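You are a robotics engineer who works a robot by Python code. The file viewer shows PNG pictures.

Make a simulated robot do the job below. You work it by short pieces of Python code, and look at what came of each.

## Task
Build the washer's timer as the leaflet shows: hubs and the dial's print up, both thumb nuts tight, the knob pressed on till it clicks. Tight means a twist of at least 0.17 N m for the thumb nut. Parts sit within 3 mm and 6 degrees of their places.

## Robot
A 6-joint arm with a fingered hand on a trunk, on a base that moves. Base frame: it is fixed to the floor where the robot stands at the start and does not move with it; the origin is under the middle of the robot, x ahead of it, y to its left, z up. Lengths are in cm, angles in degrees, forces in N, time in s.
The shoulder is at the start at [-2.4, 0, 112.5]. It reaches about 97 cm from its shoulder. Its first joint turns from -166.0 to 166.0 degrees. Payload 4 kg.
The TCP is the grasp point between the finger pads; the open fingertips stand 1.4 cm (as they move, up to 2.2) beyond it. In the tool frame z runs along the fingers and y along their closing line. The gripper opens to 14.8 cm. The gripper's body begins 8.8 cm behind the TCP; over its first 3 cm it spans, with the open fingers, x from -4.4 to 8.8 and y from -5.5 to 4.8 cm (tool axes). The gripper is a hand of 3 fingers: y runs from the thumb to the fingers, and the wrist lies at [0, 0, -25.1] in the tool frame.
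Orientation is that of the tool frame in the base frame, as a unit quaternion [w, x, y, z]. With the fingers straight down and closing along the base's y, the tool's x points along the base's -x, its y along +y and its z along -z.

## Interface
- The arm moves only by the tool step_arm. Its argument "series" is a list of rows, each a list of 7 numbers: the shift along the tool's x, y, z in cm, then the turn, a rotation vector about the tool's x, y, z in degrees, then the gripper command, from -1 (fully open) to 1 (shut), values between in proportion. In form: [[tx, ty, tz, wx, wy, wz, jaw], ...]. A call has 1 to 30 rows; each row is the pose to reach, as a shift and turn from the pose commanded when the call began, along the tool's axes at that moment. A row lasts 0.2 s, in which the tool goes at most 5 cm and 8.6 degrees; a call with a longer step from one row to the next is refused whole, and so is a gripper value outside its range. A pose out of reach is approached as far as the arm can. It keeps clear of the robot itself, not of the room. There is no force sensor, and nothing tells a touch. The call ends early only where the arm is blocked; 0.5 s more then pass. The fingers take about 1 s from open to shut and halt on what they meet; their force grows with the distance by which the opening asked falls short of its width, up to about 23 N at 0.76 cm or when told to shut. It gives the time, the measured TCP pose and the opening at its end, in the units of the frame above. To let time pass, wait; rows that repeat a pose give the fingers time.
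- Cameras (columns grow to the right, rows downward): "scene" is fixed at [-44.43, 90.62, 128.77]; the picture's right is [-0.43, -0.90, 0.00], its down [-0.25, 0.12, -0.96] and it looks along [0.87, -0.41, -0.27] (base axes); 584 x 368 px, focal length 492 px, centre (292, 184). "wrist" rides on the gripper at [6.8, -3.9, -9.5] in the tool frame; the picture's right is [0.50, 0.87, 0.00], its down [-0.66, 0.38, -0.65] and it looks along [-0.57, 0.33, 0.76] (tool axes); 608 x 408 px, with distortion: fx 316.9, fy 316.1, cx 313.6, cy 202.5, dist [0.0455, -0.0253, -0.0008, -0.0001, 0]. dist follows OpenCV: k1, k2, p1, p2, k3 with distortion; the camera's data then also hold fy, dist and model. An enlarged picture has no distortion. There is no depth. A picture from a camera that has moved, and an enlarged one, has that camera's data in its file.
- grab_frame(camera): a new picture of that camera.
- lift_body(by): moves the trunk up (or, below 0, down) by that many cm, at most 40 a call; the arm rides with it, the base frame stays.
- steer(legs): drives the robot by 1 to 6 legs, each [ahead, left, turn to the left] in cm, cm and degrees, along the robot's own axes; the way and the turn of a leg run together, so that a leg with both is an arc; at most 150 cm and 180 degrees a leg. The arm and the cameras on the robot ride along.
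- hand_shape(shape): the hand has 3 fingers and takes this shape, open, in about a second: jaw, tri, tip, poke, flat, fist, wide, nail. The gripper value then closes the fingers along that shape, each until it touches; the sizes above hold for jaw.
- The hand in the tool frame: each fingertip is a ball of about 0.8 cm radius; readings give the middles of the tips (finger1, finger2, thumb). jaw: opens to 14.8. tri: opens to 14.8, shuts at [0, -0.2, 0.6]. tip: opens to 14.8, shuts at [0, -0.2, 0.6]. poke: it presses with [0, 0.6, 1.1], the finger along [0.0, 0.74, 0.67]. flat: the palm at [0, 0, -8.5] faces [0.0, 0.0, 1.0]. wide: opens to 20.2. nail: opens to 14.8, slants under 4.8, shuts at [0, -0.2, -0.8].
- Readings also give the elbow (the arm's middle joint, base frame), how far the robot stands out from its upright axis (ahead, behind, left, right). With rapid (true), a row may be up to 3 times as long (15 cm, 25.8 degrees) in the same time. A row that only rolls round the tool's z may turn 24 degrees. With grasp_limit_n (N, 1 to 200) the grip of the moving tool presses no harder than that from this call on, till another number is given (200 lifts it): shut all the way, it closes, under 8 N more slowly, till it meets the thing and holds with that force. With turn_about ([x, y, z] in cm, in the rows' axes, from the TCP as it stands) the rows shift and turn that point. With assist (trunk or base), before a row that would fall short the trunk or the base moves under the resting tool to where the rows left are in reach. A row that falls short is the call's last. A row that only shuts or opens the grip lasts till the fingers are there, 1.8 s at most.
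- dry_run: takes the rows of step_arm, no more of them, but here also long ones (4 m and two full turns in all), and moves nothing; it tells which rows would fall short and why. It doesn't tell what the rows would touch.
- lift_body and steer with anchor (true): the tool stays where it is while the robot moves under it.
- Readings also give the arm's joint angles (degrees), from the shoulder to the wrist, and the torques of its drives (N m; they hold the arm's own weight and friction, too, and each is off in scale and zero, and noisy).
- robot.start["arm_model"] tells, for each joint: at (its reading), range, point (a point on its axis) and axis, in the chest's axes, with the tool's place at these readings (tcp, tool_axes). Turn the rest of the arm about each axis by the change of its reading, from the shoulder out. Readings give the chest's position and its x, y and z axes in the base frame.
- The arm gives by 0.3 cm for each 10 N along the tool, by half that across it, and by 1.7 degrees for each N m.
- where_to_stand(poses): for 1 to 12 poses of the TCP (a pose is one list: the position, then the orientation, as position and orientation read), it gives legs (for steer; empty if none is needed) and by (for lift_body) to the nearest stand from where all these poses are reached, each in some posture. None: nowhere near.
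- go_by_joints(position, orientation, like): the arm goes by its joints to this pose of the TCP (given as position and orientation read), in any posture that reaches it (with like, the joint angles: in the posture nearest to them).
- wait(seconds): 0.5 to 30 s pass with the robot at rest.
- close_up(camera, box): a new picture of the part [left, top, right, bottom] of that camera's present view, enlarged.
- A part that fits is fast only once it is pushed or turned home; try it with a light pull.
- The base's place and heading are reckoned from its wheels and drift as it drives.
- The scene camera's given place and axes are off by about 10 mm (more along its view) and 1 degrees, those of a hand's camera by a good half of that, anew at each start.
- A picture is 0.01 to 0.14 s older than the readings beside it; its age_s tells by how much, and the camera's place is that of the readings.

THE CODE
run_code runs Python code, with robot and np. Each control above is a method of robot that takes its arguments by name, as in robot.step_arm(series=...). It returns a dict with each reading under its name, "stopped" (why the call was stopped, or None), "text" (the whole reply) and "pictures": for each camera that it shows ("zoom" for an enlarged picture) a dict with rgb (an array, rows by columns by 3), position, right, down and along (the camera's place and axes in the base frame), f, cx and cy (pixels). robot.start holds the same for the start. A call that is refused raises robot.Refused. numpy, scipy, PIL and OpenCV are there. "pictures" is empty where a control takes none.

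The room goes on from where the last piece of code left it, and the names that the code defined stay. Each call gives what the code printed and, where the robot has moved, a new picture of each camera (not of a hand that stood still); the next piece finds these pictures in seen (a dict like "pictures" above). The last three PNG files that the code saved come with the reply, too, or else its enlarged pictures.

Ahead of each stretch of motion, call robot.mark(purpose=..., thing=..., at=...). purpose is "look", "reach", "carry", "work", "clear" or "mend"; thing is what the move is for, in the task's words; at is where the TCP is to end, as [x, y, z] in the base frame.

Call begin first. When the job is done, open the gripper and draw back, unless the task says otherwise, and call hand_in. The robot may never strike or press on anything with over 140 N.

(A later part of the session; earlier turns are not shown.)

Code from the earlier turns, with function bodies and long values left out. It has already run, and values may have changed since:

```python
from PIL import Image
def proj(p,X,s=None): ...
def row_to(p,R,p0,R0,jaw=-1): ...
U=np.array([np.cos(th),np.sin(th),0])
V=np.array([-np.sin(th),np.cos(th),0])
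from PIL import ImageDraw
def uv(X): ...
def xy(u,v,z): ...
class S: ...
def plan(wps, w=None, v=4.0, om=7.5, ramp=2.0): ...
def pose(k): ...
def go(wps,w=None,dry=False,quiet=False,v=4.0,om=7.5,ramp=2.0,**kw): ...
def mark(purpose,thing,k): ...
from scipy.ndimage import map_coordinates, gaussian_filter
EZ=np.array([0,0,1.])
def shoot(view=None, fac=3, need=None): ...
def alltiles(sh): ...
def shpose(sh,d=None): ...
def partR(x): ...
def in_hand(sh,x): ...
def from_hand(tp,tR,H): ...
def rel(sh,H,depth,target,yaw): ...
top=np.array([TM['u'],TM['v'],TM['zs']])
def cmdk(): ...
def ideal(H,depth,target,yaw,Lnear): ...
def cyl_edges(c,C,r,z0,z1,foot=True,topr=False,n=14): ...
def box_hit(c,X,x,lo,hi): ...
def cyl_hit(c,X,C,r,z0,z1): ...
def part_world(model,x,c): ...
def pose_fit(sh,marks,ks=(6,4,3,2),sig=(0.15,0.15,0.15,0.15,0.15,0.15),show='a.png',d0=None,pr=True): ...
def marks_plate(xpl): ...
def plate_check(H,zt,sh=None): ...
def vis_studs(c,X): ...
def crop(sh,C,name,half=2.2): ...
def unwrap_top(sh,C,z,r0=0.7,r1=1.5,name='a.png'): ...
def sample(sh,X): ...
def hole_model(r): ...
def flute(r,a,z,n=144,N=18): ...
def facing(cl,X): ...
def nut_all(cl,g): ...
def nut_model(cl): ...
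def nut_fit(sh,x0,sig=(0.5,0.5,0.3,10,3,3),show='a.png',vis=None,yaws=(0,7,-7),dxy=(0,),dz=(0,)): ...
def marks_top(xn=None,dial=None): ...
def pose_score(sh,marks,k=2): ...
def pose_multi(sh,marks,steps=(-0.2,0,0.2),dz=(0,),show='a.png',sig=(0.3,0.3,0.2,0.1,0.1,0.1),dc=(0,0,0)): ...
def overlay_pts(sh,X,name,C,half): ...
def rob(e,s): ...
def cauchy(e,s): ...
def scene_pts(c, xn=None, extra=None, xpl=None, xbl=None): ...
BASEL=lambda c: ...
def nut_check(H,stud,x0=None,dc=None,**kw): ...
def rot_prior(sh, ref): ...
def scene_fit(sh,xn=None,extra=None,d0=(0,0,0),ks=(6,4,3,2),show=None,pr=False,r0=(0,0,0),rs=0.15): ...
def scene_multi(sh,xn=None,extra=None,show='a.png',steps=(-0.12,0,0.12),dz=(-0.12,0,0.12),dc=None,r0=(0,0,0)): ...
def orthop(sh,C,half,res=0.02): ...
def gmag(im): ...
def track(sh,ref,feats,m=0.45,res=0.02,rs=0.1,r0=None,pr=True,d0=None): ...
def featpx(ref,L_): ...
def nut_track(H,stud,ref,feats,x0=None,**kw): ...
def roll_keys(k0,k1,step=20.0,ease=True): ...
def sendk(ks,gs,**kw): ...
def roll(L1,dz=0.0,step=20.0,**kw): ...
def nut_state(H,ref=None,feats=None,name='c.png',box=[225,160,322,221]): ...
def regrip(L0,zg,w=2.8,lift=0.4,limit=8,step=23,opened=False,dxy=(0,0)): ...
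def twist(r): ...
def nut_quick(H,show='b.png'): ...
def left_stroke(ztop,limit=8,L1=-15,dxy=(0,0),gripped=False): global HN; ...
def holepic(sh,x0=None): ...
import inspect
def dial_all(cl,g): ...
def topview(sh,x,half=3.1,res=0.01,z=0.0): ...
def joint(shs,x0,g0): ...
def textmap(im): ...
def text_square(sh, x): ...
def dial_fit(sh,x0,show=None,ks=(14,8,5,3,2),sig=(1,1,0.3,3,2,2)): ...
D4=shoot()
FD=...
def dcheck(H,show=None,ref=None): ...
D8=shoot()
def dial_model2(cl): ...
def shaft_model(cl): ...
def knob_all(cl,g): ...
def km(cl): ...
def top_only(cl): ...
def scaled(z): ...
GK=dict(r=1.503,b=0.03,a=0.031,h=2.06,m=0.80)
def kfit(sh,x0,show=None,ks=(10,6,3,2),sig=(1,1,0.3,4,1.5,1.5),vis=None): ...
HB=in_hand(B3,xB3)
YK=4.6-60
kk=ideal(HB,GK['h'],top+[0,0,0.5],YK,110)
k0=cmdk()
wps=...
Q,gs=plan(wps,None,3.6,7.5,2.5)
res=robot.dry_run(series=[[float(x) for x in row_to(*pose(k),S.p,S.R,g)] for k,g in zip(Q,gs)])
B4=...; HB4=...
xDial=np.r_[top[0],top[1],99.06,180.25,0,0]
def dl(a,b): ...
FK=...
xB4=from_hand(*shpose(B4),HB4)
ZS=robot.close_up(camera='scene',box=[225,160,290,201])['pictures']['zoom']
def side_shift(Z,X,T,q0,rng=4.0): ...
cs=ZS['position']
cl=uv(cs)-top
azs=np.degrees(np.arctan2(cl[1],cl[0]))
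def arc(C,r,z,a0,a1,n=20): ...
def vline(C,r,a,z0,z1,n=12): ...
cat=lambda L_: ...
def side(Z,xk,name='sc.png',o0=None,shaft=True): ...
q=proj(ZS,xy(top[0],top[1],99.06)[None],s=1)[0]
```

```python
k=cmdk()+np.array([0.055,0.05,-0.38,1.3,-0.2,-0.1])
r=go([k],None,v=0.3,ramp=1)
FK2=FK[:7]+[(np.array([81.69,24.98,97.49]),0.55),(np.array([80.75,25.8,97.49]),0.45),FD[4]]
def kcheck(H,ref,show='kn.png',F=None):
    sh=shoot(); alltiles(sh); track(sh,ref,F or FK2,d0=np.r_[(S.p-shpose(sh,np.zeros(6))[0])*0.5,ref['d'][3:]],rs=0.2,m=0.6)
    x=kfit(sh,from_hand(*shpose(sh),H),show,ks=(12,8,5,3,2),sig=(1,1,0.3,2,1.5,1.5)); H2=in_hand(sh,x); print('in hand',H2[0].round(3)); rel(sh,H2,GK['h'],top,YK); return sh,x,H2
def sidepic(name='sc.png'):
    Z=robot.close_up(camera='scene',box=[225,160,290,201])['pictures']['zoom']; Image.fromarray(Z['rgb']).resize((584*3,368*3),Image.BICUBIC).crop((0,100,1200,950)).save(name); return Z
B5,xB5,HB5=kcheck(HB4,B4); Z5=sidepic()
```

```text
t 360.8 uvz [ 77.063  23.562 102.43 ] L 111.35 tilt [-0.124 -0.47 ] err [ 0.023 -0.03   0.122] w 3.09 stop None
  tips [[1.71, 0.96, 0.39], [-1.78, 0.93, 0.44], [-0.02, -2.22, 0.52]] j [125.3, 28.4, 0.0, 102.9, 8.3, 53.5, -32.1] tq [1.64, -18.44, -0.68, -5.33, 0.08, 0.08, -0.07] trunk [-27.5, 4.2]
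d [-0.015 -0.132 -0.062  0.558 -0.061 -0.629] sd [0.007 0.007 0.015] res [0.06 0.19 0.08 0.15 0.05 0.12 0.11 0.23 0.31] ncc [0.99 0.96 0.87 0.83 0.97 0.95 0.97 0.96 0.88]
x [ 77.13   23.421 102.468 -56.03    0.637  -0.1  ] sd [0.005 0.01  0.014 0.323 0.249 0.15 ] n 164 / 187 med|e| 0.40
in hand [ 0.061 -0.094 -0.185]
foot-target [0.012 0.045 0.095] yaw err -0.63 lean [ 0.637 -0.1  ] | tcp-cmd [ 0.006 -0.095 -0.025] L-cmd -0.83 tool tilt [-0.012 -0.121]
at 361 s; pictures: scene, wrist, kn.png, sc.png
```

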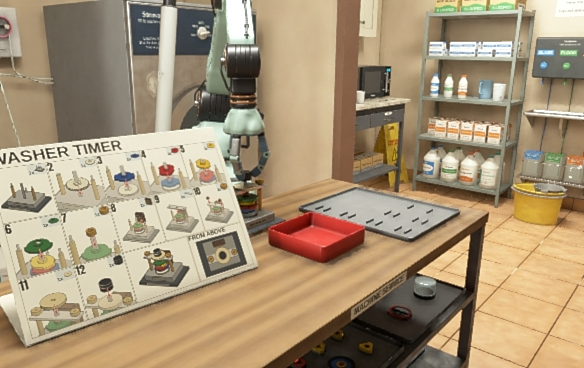

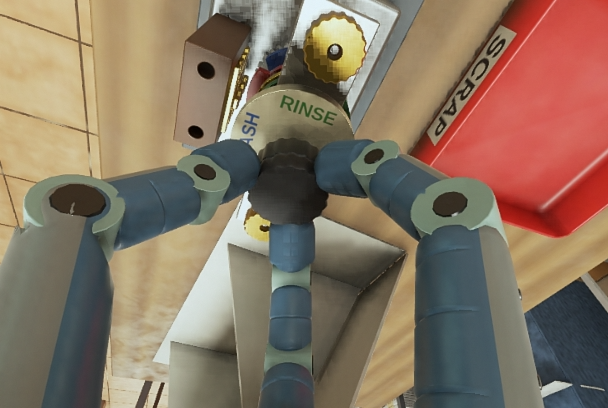

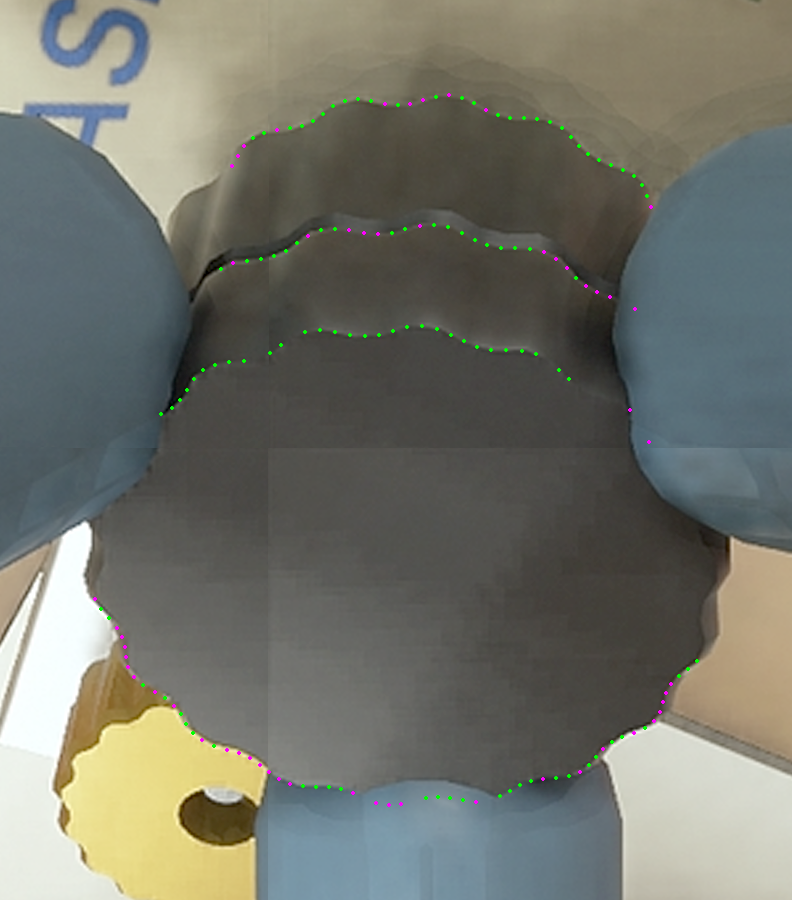

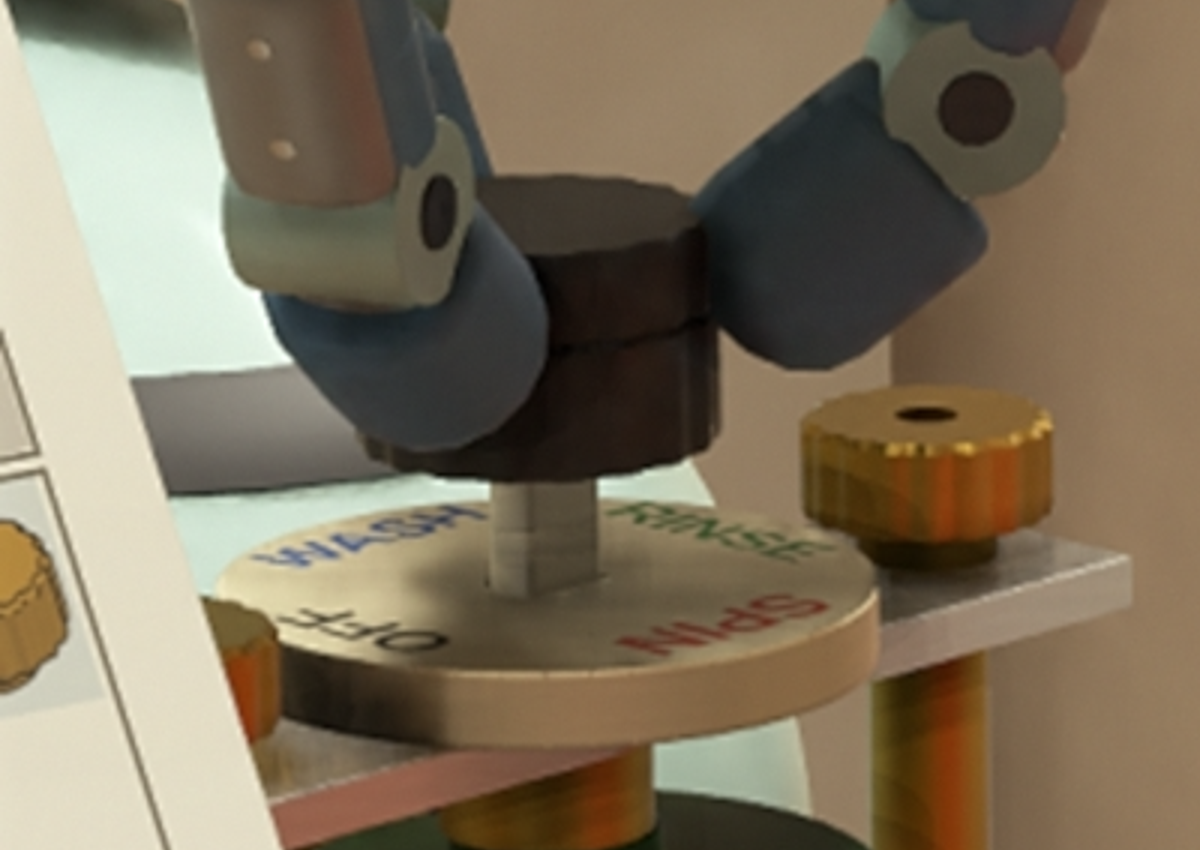

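```python
k0=cmdk(); s_=np.array([0.015,-0.075,0,0.5,0,0]); dz=np.array([0,0,-1.0,0,0,0])
ks=[k0+s_+f*dz for f in (0.02,0.08,0.2,0.35,0.5)]
r=sendk(ks,[S.g]*5)
B6,xB6,HB6=kcheck(HB5,B4); Z6=sidepic()
```

```text
t 362.2 uvz [ 77.062  23.444 101.87 ] L 111.84 tilt [-0.162 -0.627] err [ 0.006 -0.072  0.062] w 3.09 stop None
  tips [[1.75, 0.84, 0.38], [-1.78, 0.93, 0.44], [-0.02, -2.22, 0.52]] j [125.2, 28.6, 0.0, 103.4, 8.4, 52.8, -32.7] tq [1.76, -17.54, -0.81, -5.16, 0.11, 0.09, -0.12] trunk [-27.5, 4.2]
d [ 0.142 -0.069  0.067  0.068 -0.127 -0.416] sd [0.01  0.007 0.021] res [0.08 0.17 0.02 0.26 0.1  0.09 0.07 0.03] ncc [0.97 0.96 0.85 0.79 0.95 0.96 0.95 0.95]
x [ 77.205  23.325 102.049 -54.129   0.916   0.08 ] sd [0.005 0.009 0.014 0.332 0.243 0.144] n 166 / 187 med|e| 0.35
in hand [ 0.075 -0.101 -0.179]
foot-target [ 0.077 -0.058 -0.324] yaw err 1.27 lean [0.916 0.08 ] | tcp-cmd [ 0.061 -0.104  0.061] L-cmd -0.64 tool tilt [-0.061 -0.518]
at 362 s; pictures: scene, wrist, kn.png, sc.png
```

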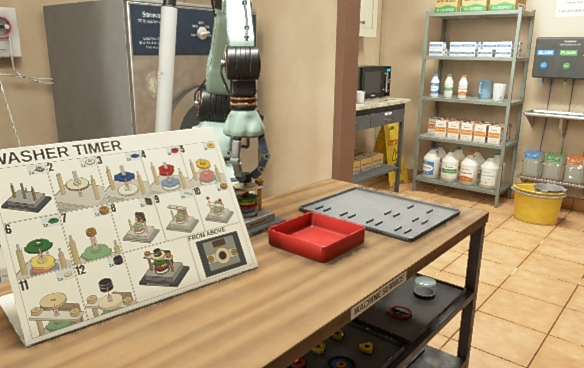

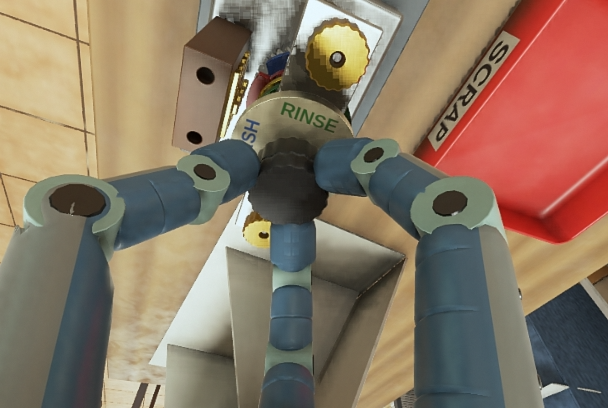

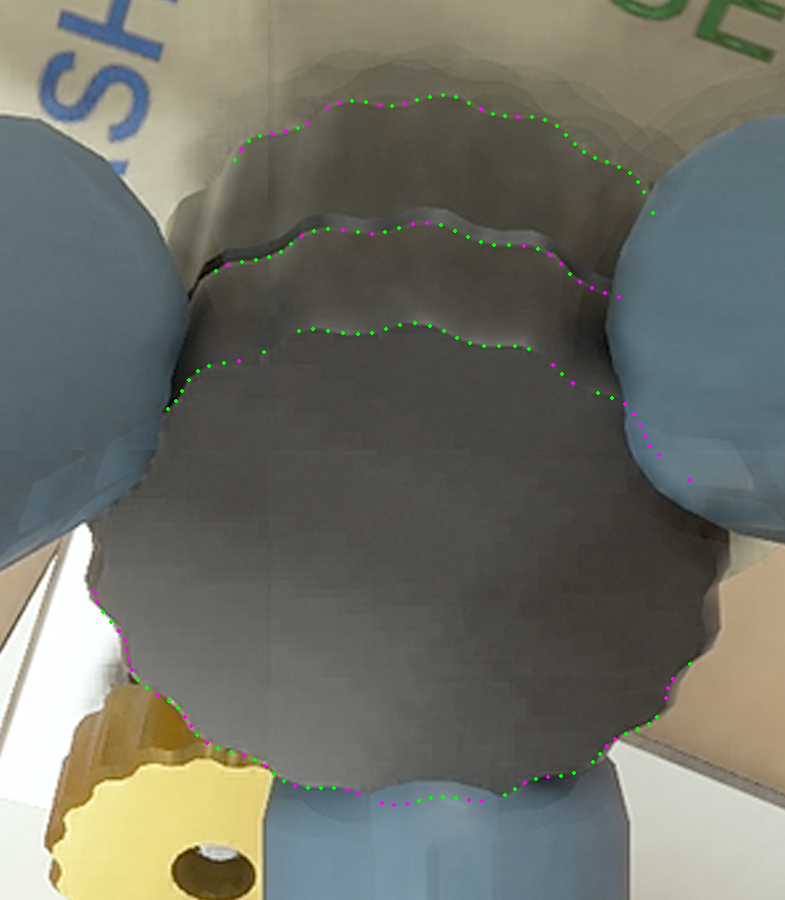

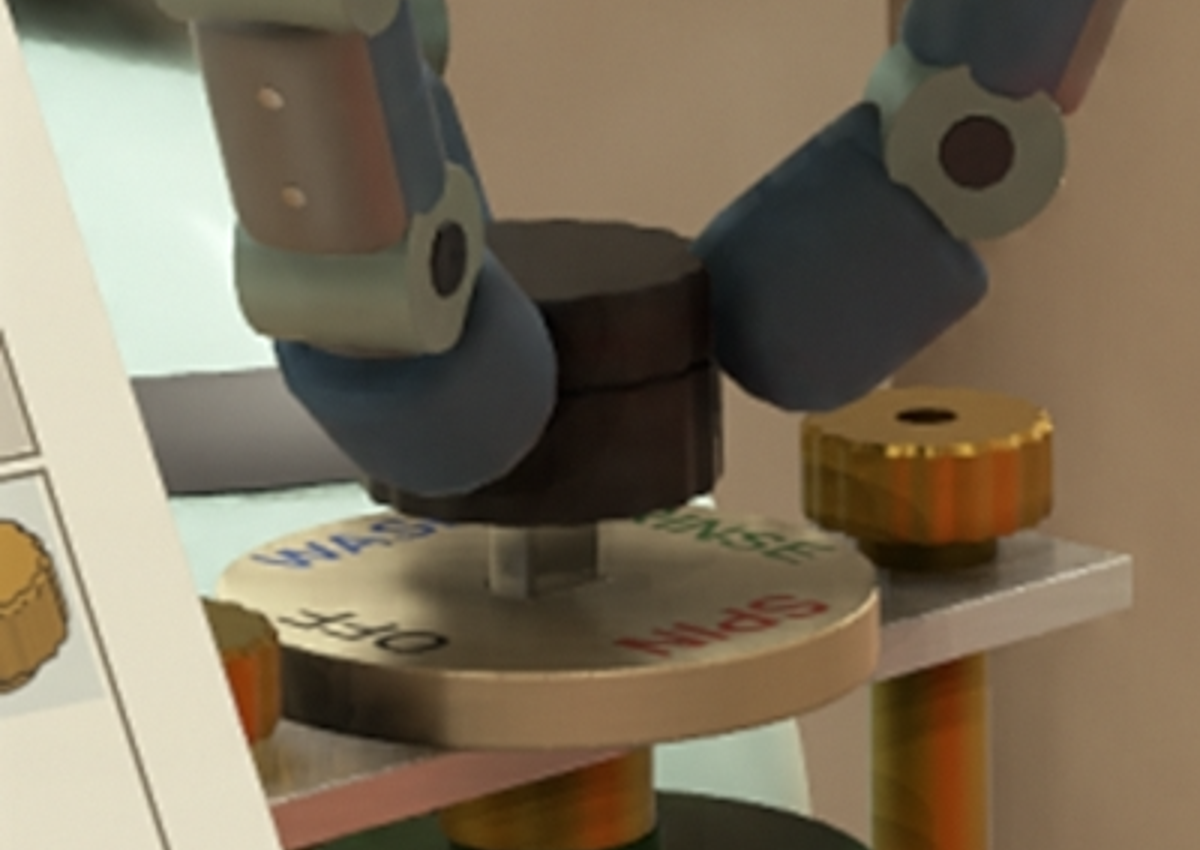

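```python
k0=cmdk(); mark('work','knob',[k0[0],k0[1],100.9])
s_=np.array([-0.045,0.04,0,-1.0,0,0])
ks=[k0+s_*min(1,f/0.3)+f*dz for f in (0.15,0.35,0.55,0.75,0.9)]
r=sendk(ks,[S.g]*5)
FK3=[FK2[i] for i in (0,1,2,3,5,7,8,9)]
B7,xB7,HB7=kcheck(HB6,B6,F=FK3); Z7=sidepic(); print(cmdk())
```

```text
t 363.5 uvz [ 77.016  23.494 101.01 ] L 110.94 tilt [-0.282 -0.428] err [ 0.006 -0.062  0.102] w 3.11 stop None
  tips [[1.75, 0.84, 0.38], [-1.69, 1.06, 0.37], [-0.02, -2.22, 0.52]] j [125.1, 29.5, 0.0, 103.7, 8.5, 51.7, -31.9] tq [1.86, -16.68, -0.94, -4.55, 0.0, 0.08, -0.06] trunk [-27.5, 4.2]
d [ 0.112  0.095  0.066  0.015 -0.228 -0.429] sd [0.006 0.006 0.015] res [0.06 0.06 0.03 0.07 0.01 0.04] ncc [0.98 0.98 0.88 0.88 0.95 0.92]
x [ 77.105  23.327 101.232 -54.306  -0.056   0.156] sd [0.004 0.008 0.012 0.299 0.226 0.137] n 171 / 186 med|e| 0.29
in hand [ 0.11  -0.086 -0.21 ]
foot-target [ 0.012 -0.059 -1.141] yaw err 1.09 lean [-0.056  0.156] | tcp-cmd [ 0.028 -0.108  0.113] L-cmd -0.46 tool tilt [-0.061 -0.526]
[ 77.011  23.556 100.908 111.069  -0.521  -0.36 ]
at 364 s; pictures: scene, wrist, kn.png, sc.png
```

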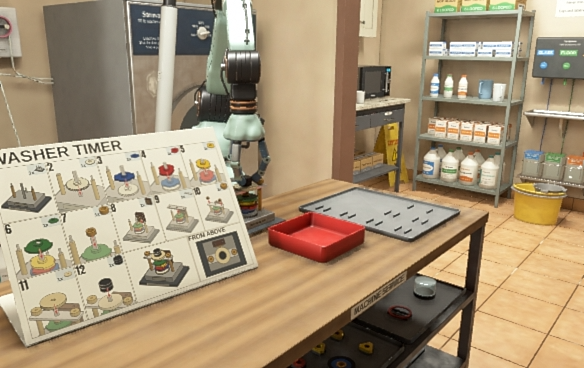

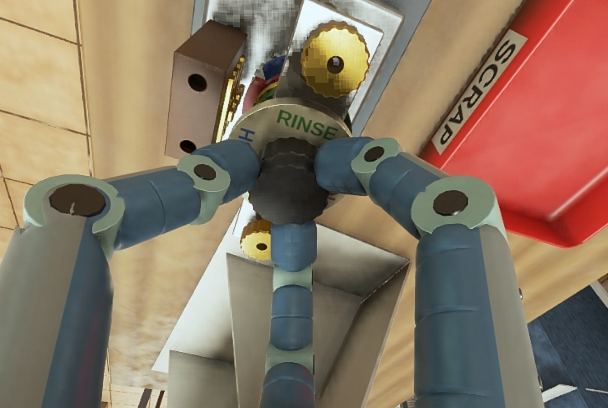

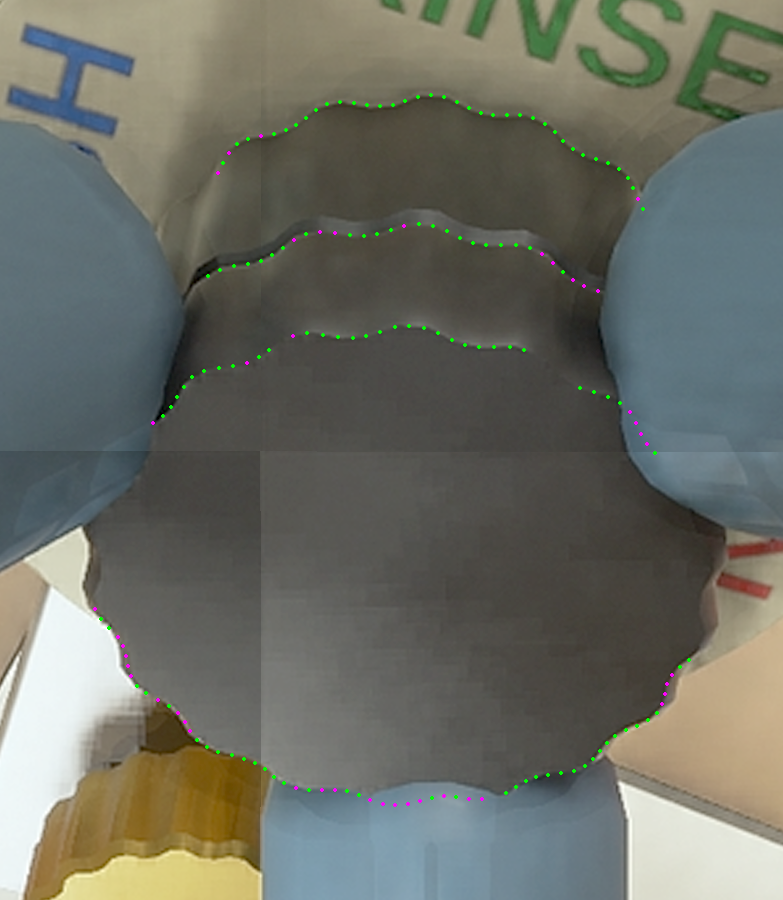

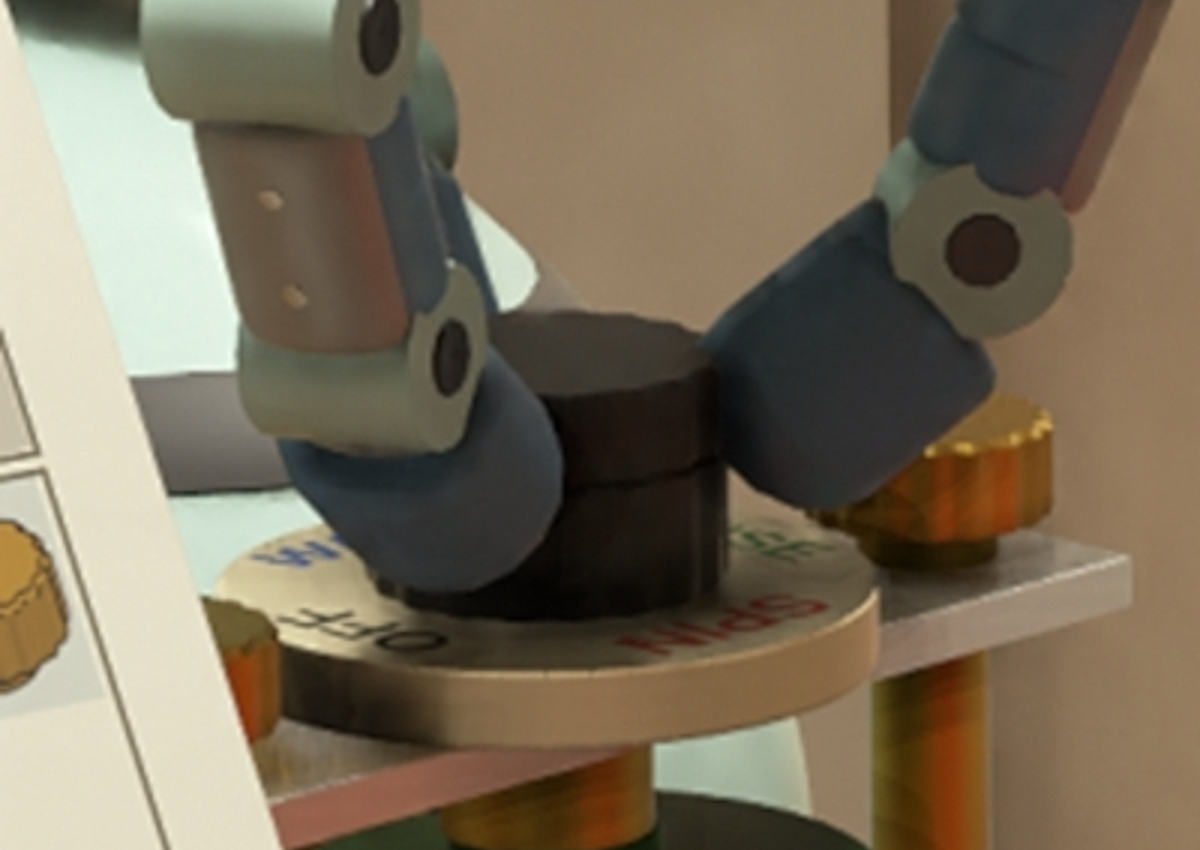

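```python
k0=cmdk()
ks=[k0+f*dz for f in (0.15,0.3,0.45,0.6,0.7)]
r=sendk(ks,[S.g]*5)
B8,xB8,HB8=kcheck(HB7,B7,F=FK3); Z8=sidepic(); print(cmdk())
```

```text
t 364.7 uvz [ 76.99   23.482 100.81 ] L 111.03 tilt [-0.381 -0.486] err [-0.02  -0.074  0.602] w 3.19 stop None
  tips [[1.77, 0.99, 0.35], [-1.69, 1.06, 0.37], [0.03, -2.03, 0.45]] j [125.1, 29.6, 0.0, 103.8, 8.5, 51.3, -32.0] tq [2.38, -10.89, -0.53, -1.38, -0.19, 0.0, -0.13] trunk [-27.5, 4.2]
d [ 0.101  0.013  0.028  0.03  -0.12  -0.394] sd [0.005 0.006 0.015] res [0.03 0.05 0.07 0.02 0.05 0.05] ncc [0.98 0.98 0.93 0.93 0.92 0.95]
x [ 77.102  23.332 101.222 -54.309  -0.054   0.192] sd [0.004 0.008 0.011 0.284 0.214 0.127] n 174 / 187 med|e| 0.27
in hand [ 0.114 -0.053 -0.344]
foot-target [ 0.009 -0.055 -1.151] yaw err 1.09 lean [-0.054  0.192] | tcp-cmd [ 0.056 -0.106  0.669] L-cmd -0.41 tool tilt [-0.156 -0.444]
[ 77.011  23.556 100.208 111.069  -0.521  -0.36 ]
at 365 s; pictures: scene, wrist, kn.png, sc.png
```

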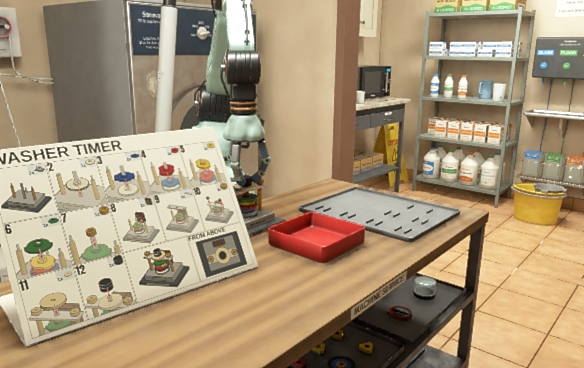

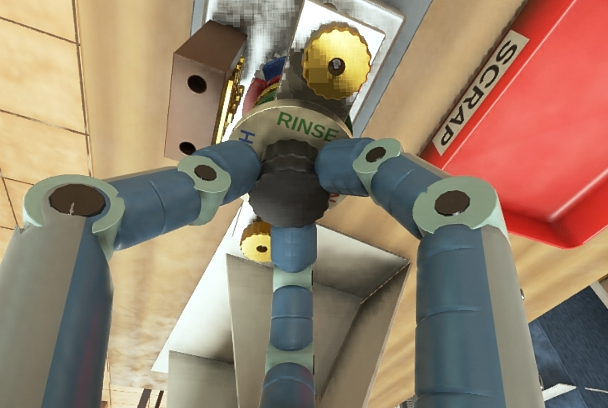

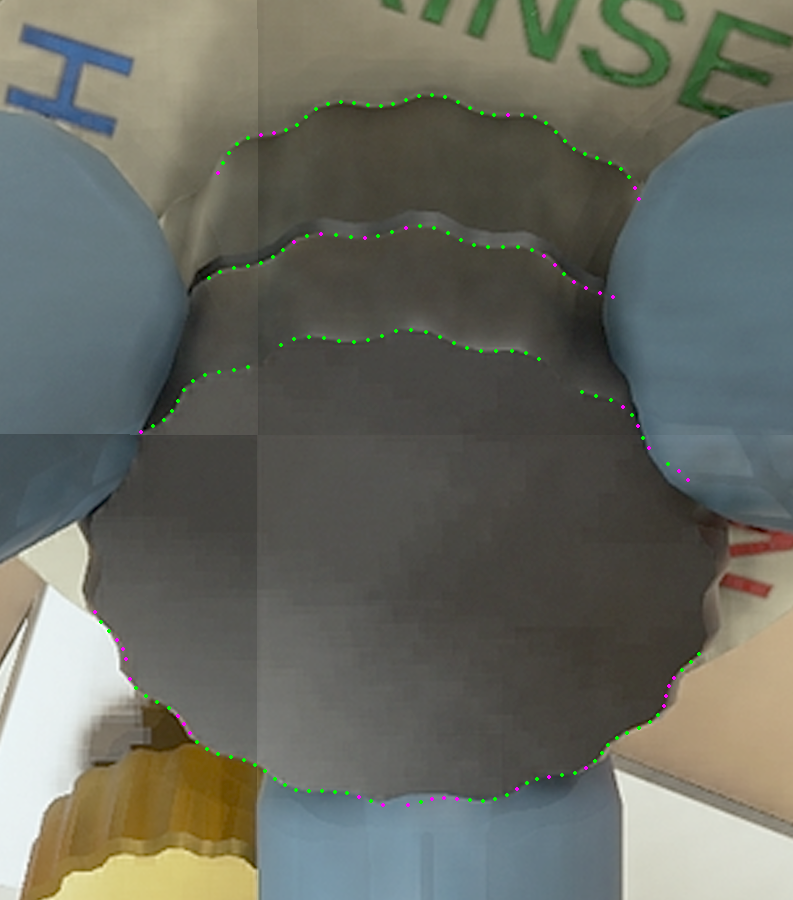

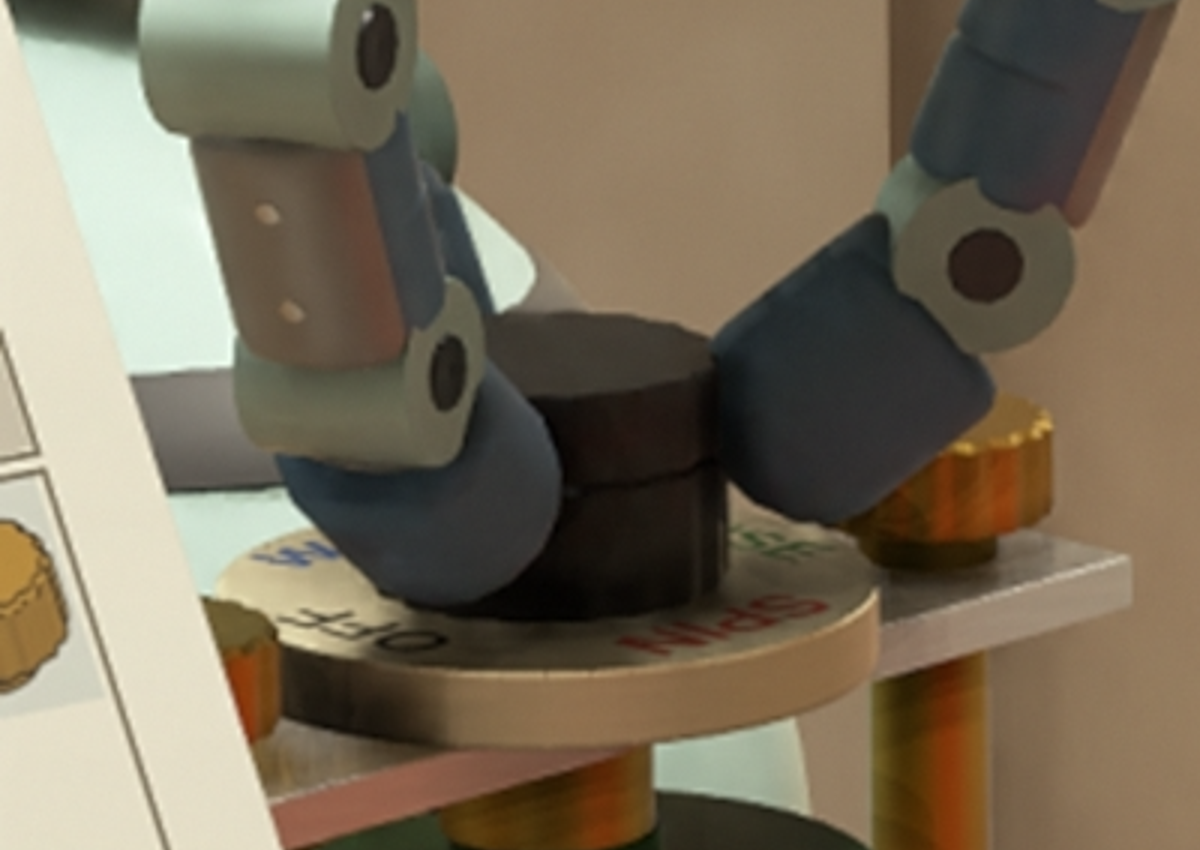

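```python
k0=cmdk()
ks=[k0+f*dz for f in (0.15,0.3,0.45,0.6)]
r=sendk(ks,[S.g]*4)
B9,xB9,HB9=kcheck(HB8,B8,F=FK3); Z9=sidepic(); print(cmdk())
```

```text
t 365.7 uvz [ 77.069  23.324 100.71 ] L 111.10 tilt [-0.396 -0.23 ] err [ 0.059 -0.232  1.102] w 3.3 stop None
  tips [[1.84, 1.01, 0.3], [-1.68, 0.95, 0.26], [-0.02, -2.05, 0.39]] j [125.0, 29.7, 0.0, 104.0, 8.6, 50.8, -32.0] tq [0.6, -5.14, -0.9, 1.17, 0.06, -0.02, -0.13] trunk [-27.5, 4.2]
d [ 0.046 -0.011 -0.024 -0.015 -0.182 -0.382] sd [0.005 0.006 0.015] res [0.1  0.08 0.09 0.05 0.09 0.01] ncc [0.97 0.98 0.94 0.94 0.88 0.96]
x [ 77.098  23.332 101.224 -54.216  -0.192   0.127] sd [0.004 0.007 0.01  0.267 0.188 0.122] n 181 / 187 med|e| 0.23
in hand [ 0.105 -0.039 -0.509]
foot-target [ 0.01  -0.052 -1.15 ] yaw err 1.18 lean [-0.192  0.127] | tcp-cmd [ 0.063 -0.117  1.106] L-cmd -0.43 tool tilt [-0.3   -0.349]
[ 77.011  23.556  99.608 111.069  -0.521  -0.36 ]
at 366 s; pictures: scene, wrist, kn.png, sc.png
```

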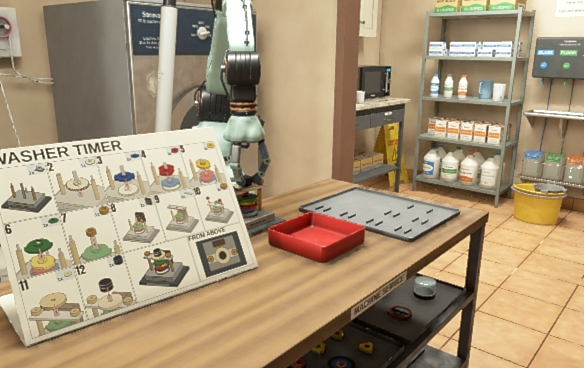

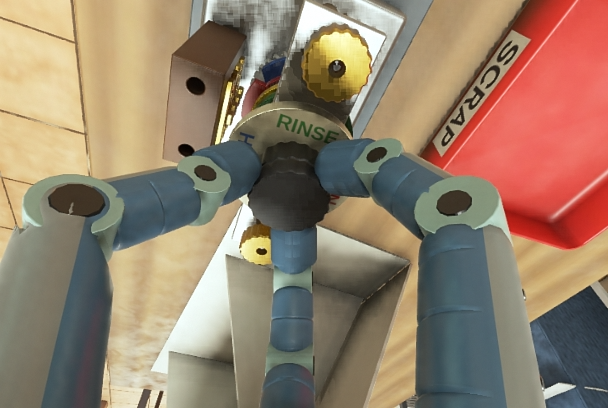

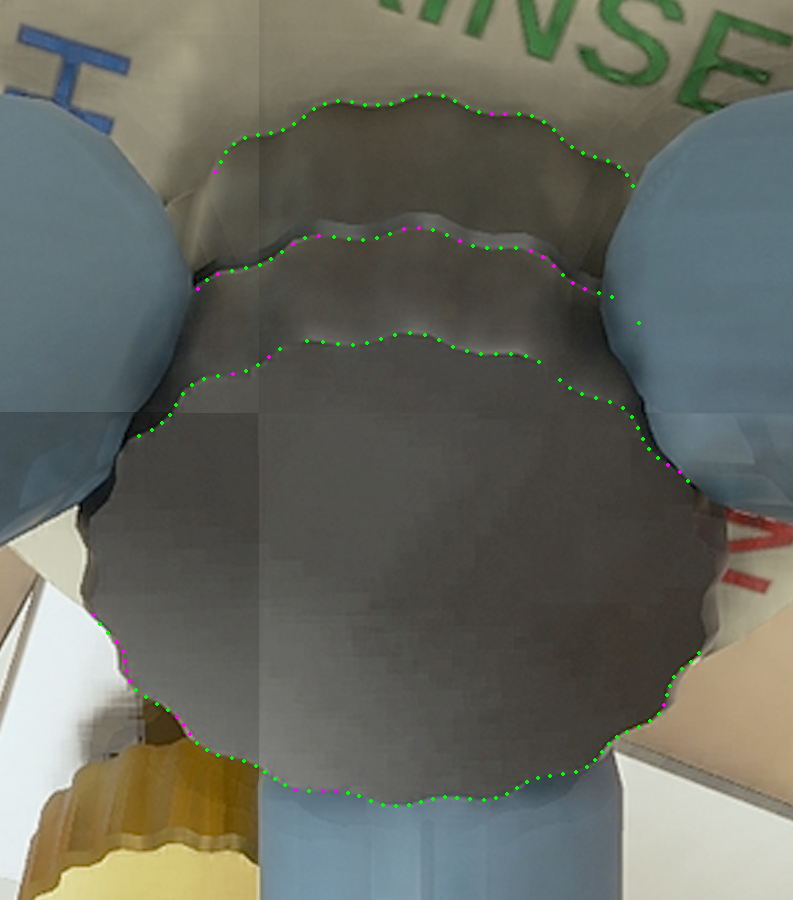

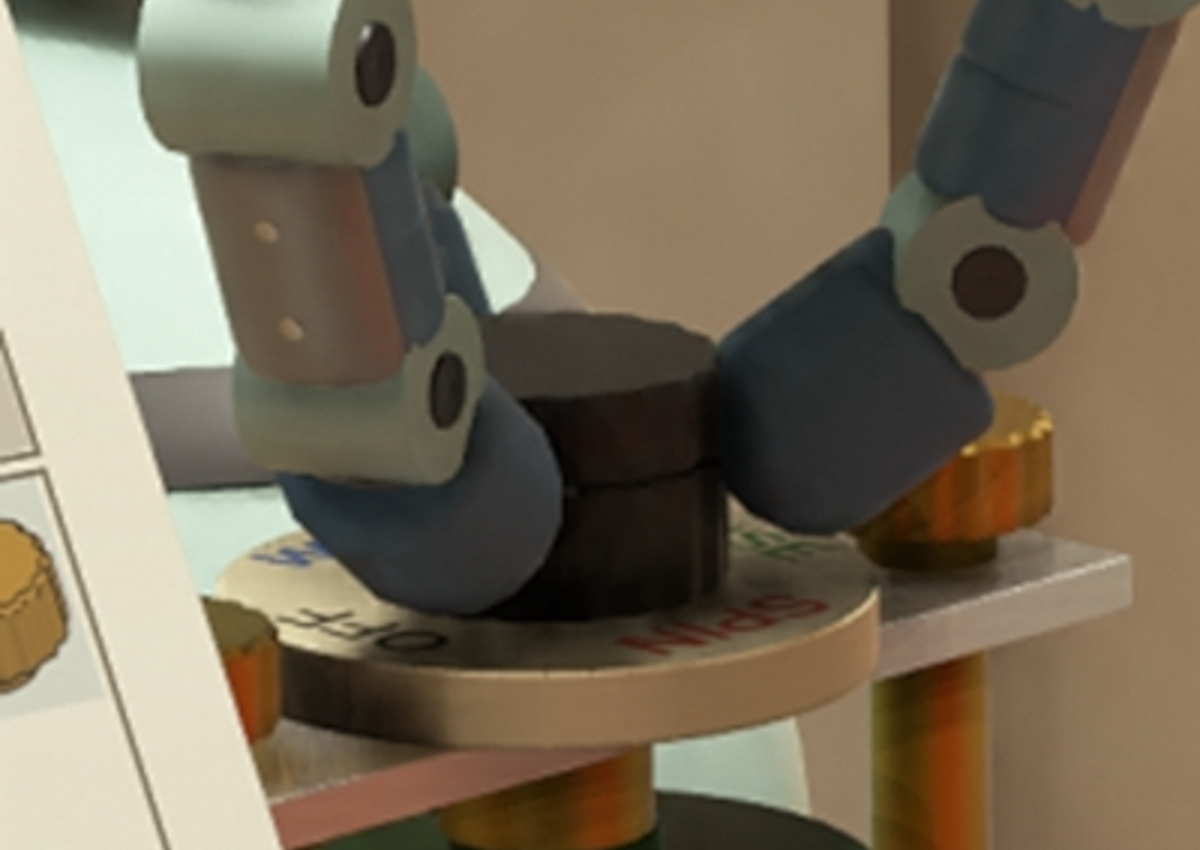

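```python
k0=cmdk()
ks=[np.r_[k0[:2],z_,k0[3:]] for z_ in (100.0,100.45,100.8,101.0,101.15)]
r=sendk(ks,[S.g]*5)
B10,xB10,HB10=kcheck(HB8,B8,F=FK3); Z10=sidepic(); print(cmdk())
```

```text
t 366.9 uvz [ 77.121  23.433 100.92 ] L 110.94 tilt [-0.282 -0.428] err [ 0.111 -0.124 -0.23 ] w 3.25 stop None
  tips [[1.81, 1.0, 0.39], [-1.7, 1.14, 0.39], [0.02, -2.21, 0.53]] j [125.2, 29.4, 0.0, 103.8, 8.5, 51.6, -32.0] tq [3.19, -20.13, -0.64, -6.42, -0.2, 0.14, -0.13] trunk [-27.5, 4.2]
d [ 0.157 -0.017  0.102  0.038 -0.175 -0.404] sd [0.006 0.006 0.015] res [0.02 0.03 0.07 0.   0.08 0.01] ncc [0.98 0.99 0.96 0.92 0.93 0.97]
x [ 77.101  23.323 101.237 -54.297  -0.089   0.156] sd [0.004 0.008 0.012 0.279 0.219 0.137] n 177 / 187 med|e| 0.26
in hand [ 0.118 -0.034 -0.249]
foot-target [ 0.01  -0.063 -1.136] yaw err 1.10 lean [-0.089  0.156] | tcp-cmd [ 0.077 -0.113 -0.163] L-cmd -0.43 tool tilt [-0.039 -0.544]
[ 77.011  23.556 101.15  111.069  -0.521  -0.36 ]
at 367 s; pictures: scene, wrist, kn.png, sc.png
```

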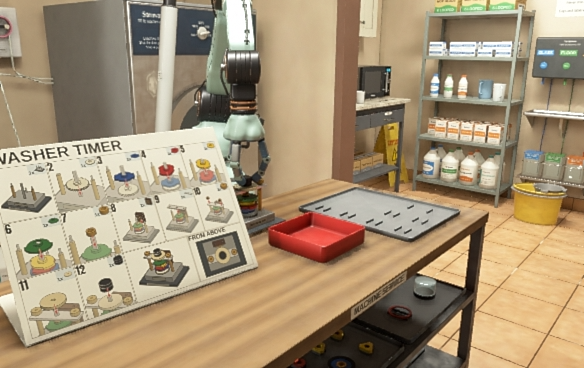

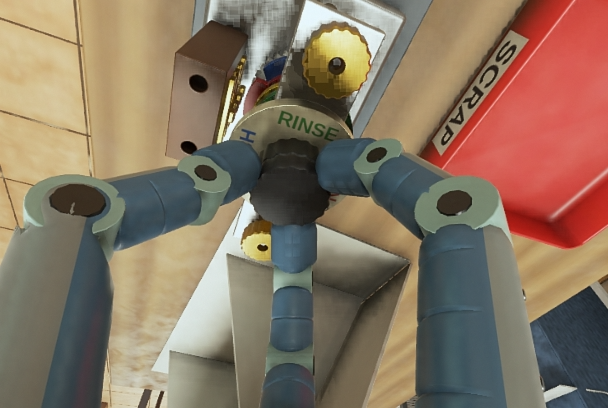

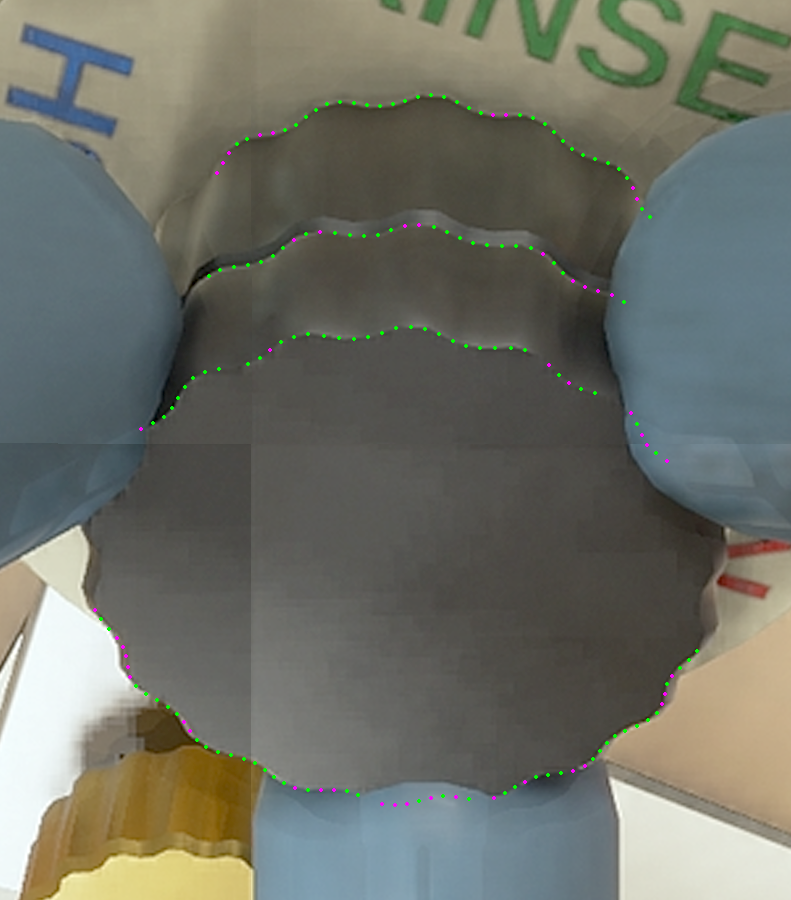

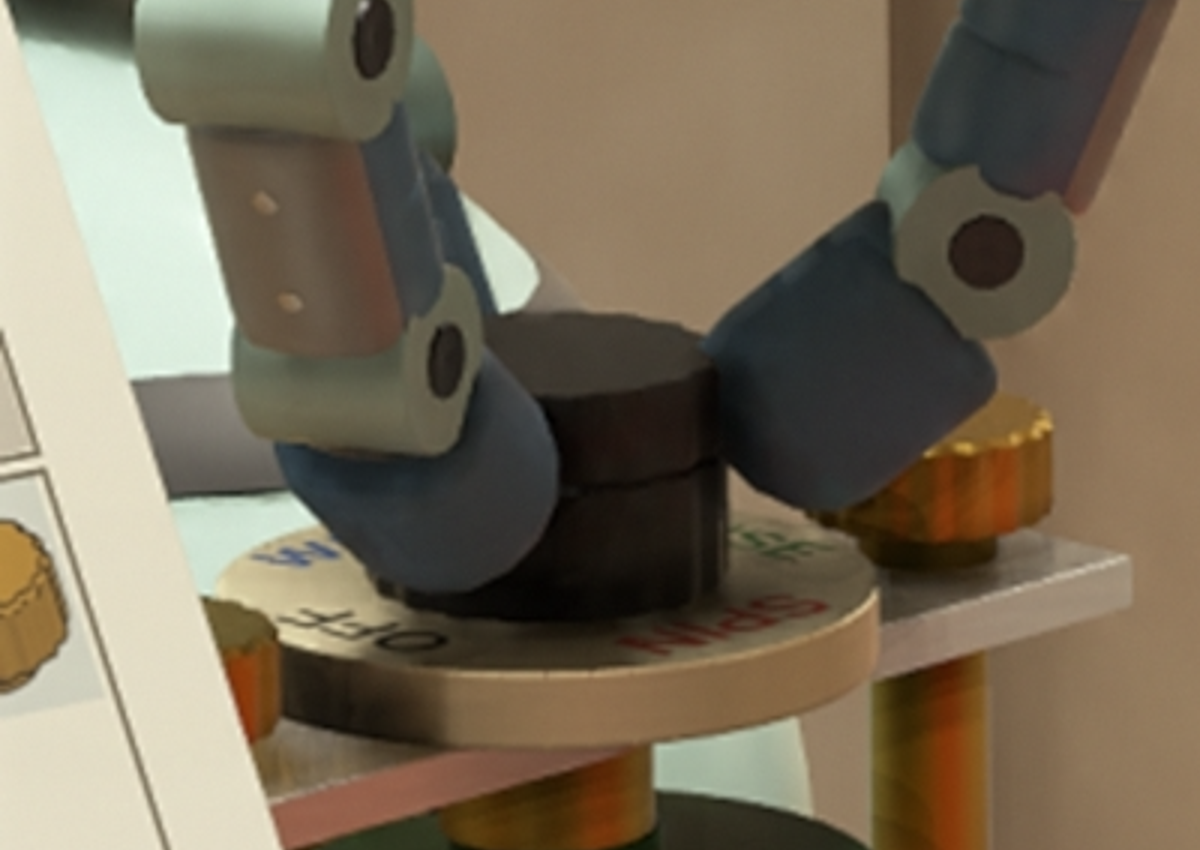

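```python
k0=cmdk()
ks=[np.r_[k0[:2],z_,k0[3:]] for z_ in (101.28,101.38)]
r=sendk(ks,[S.g]*2)
B11,xB11,HB11=kcheck(HB10,B10,F=FK3); Z11=sidepic(); print(cmdk())
```

```text
t 367.5 uvz [ 77.095  23.475 100.97 ] L 110.94 tilt [-0.125 -0.47 ] err [ 0.084 -0.081 -0.41 ] w 3.2 stop None
  tips [[1.81, 1.0, 0.39], [-1.72, 0.95, 0.33], [0.02, -2.21, 0.53]] j [125.2, 29.4, 0.0, 103.6, 8.5, 51.8, -32.0] tq [3.88, -21.82, -0.64, -8.31, -0.39, -0.3, -0.16] trunk [-27.5, 4.2]
d [ 0.157 -0.147  0.039 -0.114 -0.153 -0.398] sd [0.006 0.006 0.015] res [0.04 0.05 0.02 0.03 0.08 0.04] ncc [0.99 0.99 0.95 0.92 0.96 0.86]
x [ 77.096  23.321 101.239 -54.104  -0.245   0.187] sd [0.004 0.008 0.012 0.293 0.228 0.141] n 168 / 187 med|e| 0.28
in hand [ 0.153 -0.067 -0.194]
foot-target [ 0.01  -0.066 -1.135] yaw err 1.30 lean [-0.245  0.187] | tcp-cmd [ 0.045 -0.076 -0.337] L-cmd -0.41 tool tilt [ 0.026 -0.627]
[ 77.011  23.556 101.38  111.069  -0.521  -0.36 ]
at 367 s; pictures: scene, wrist, kn.png, sc.png
```

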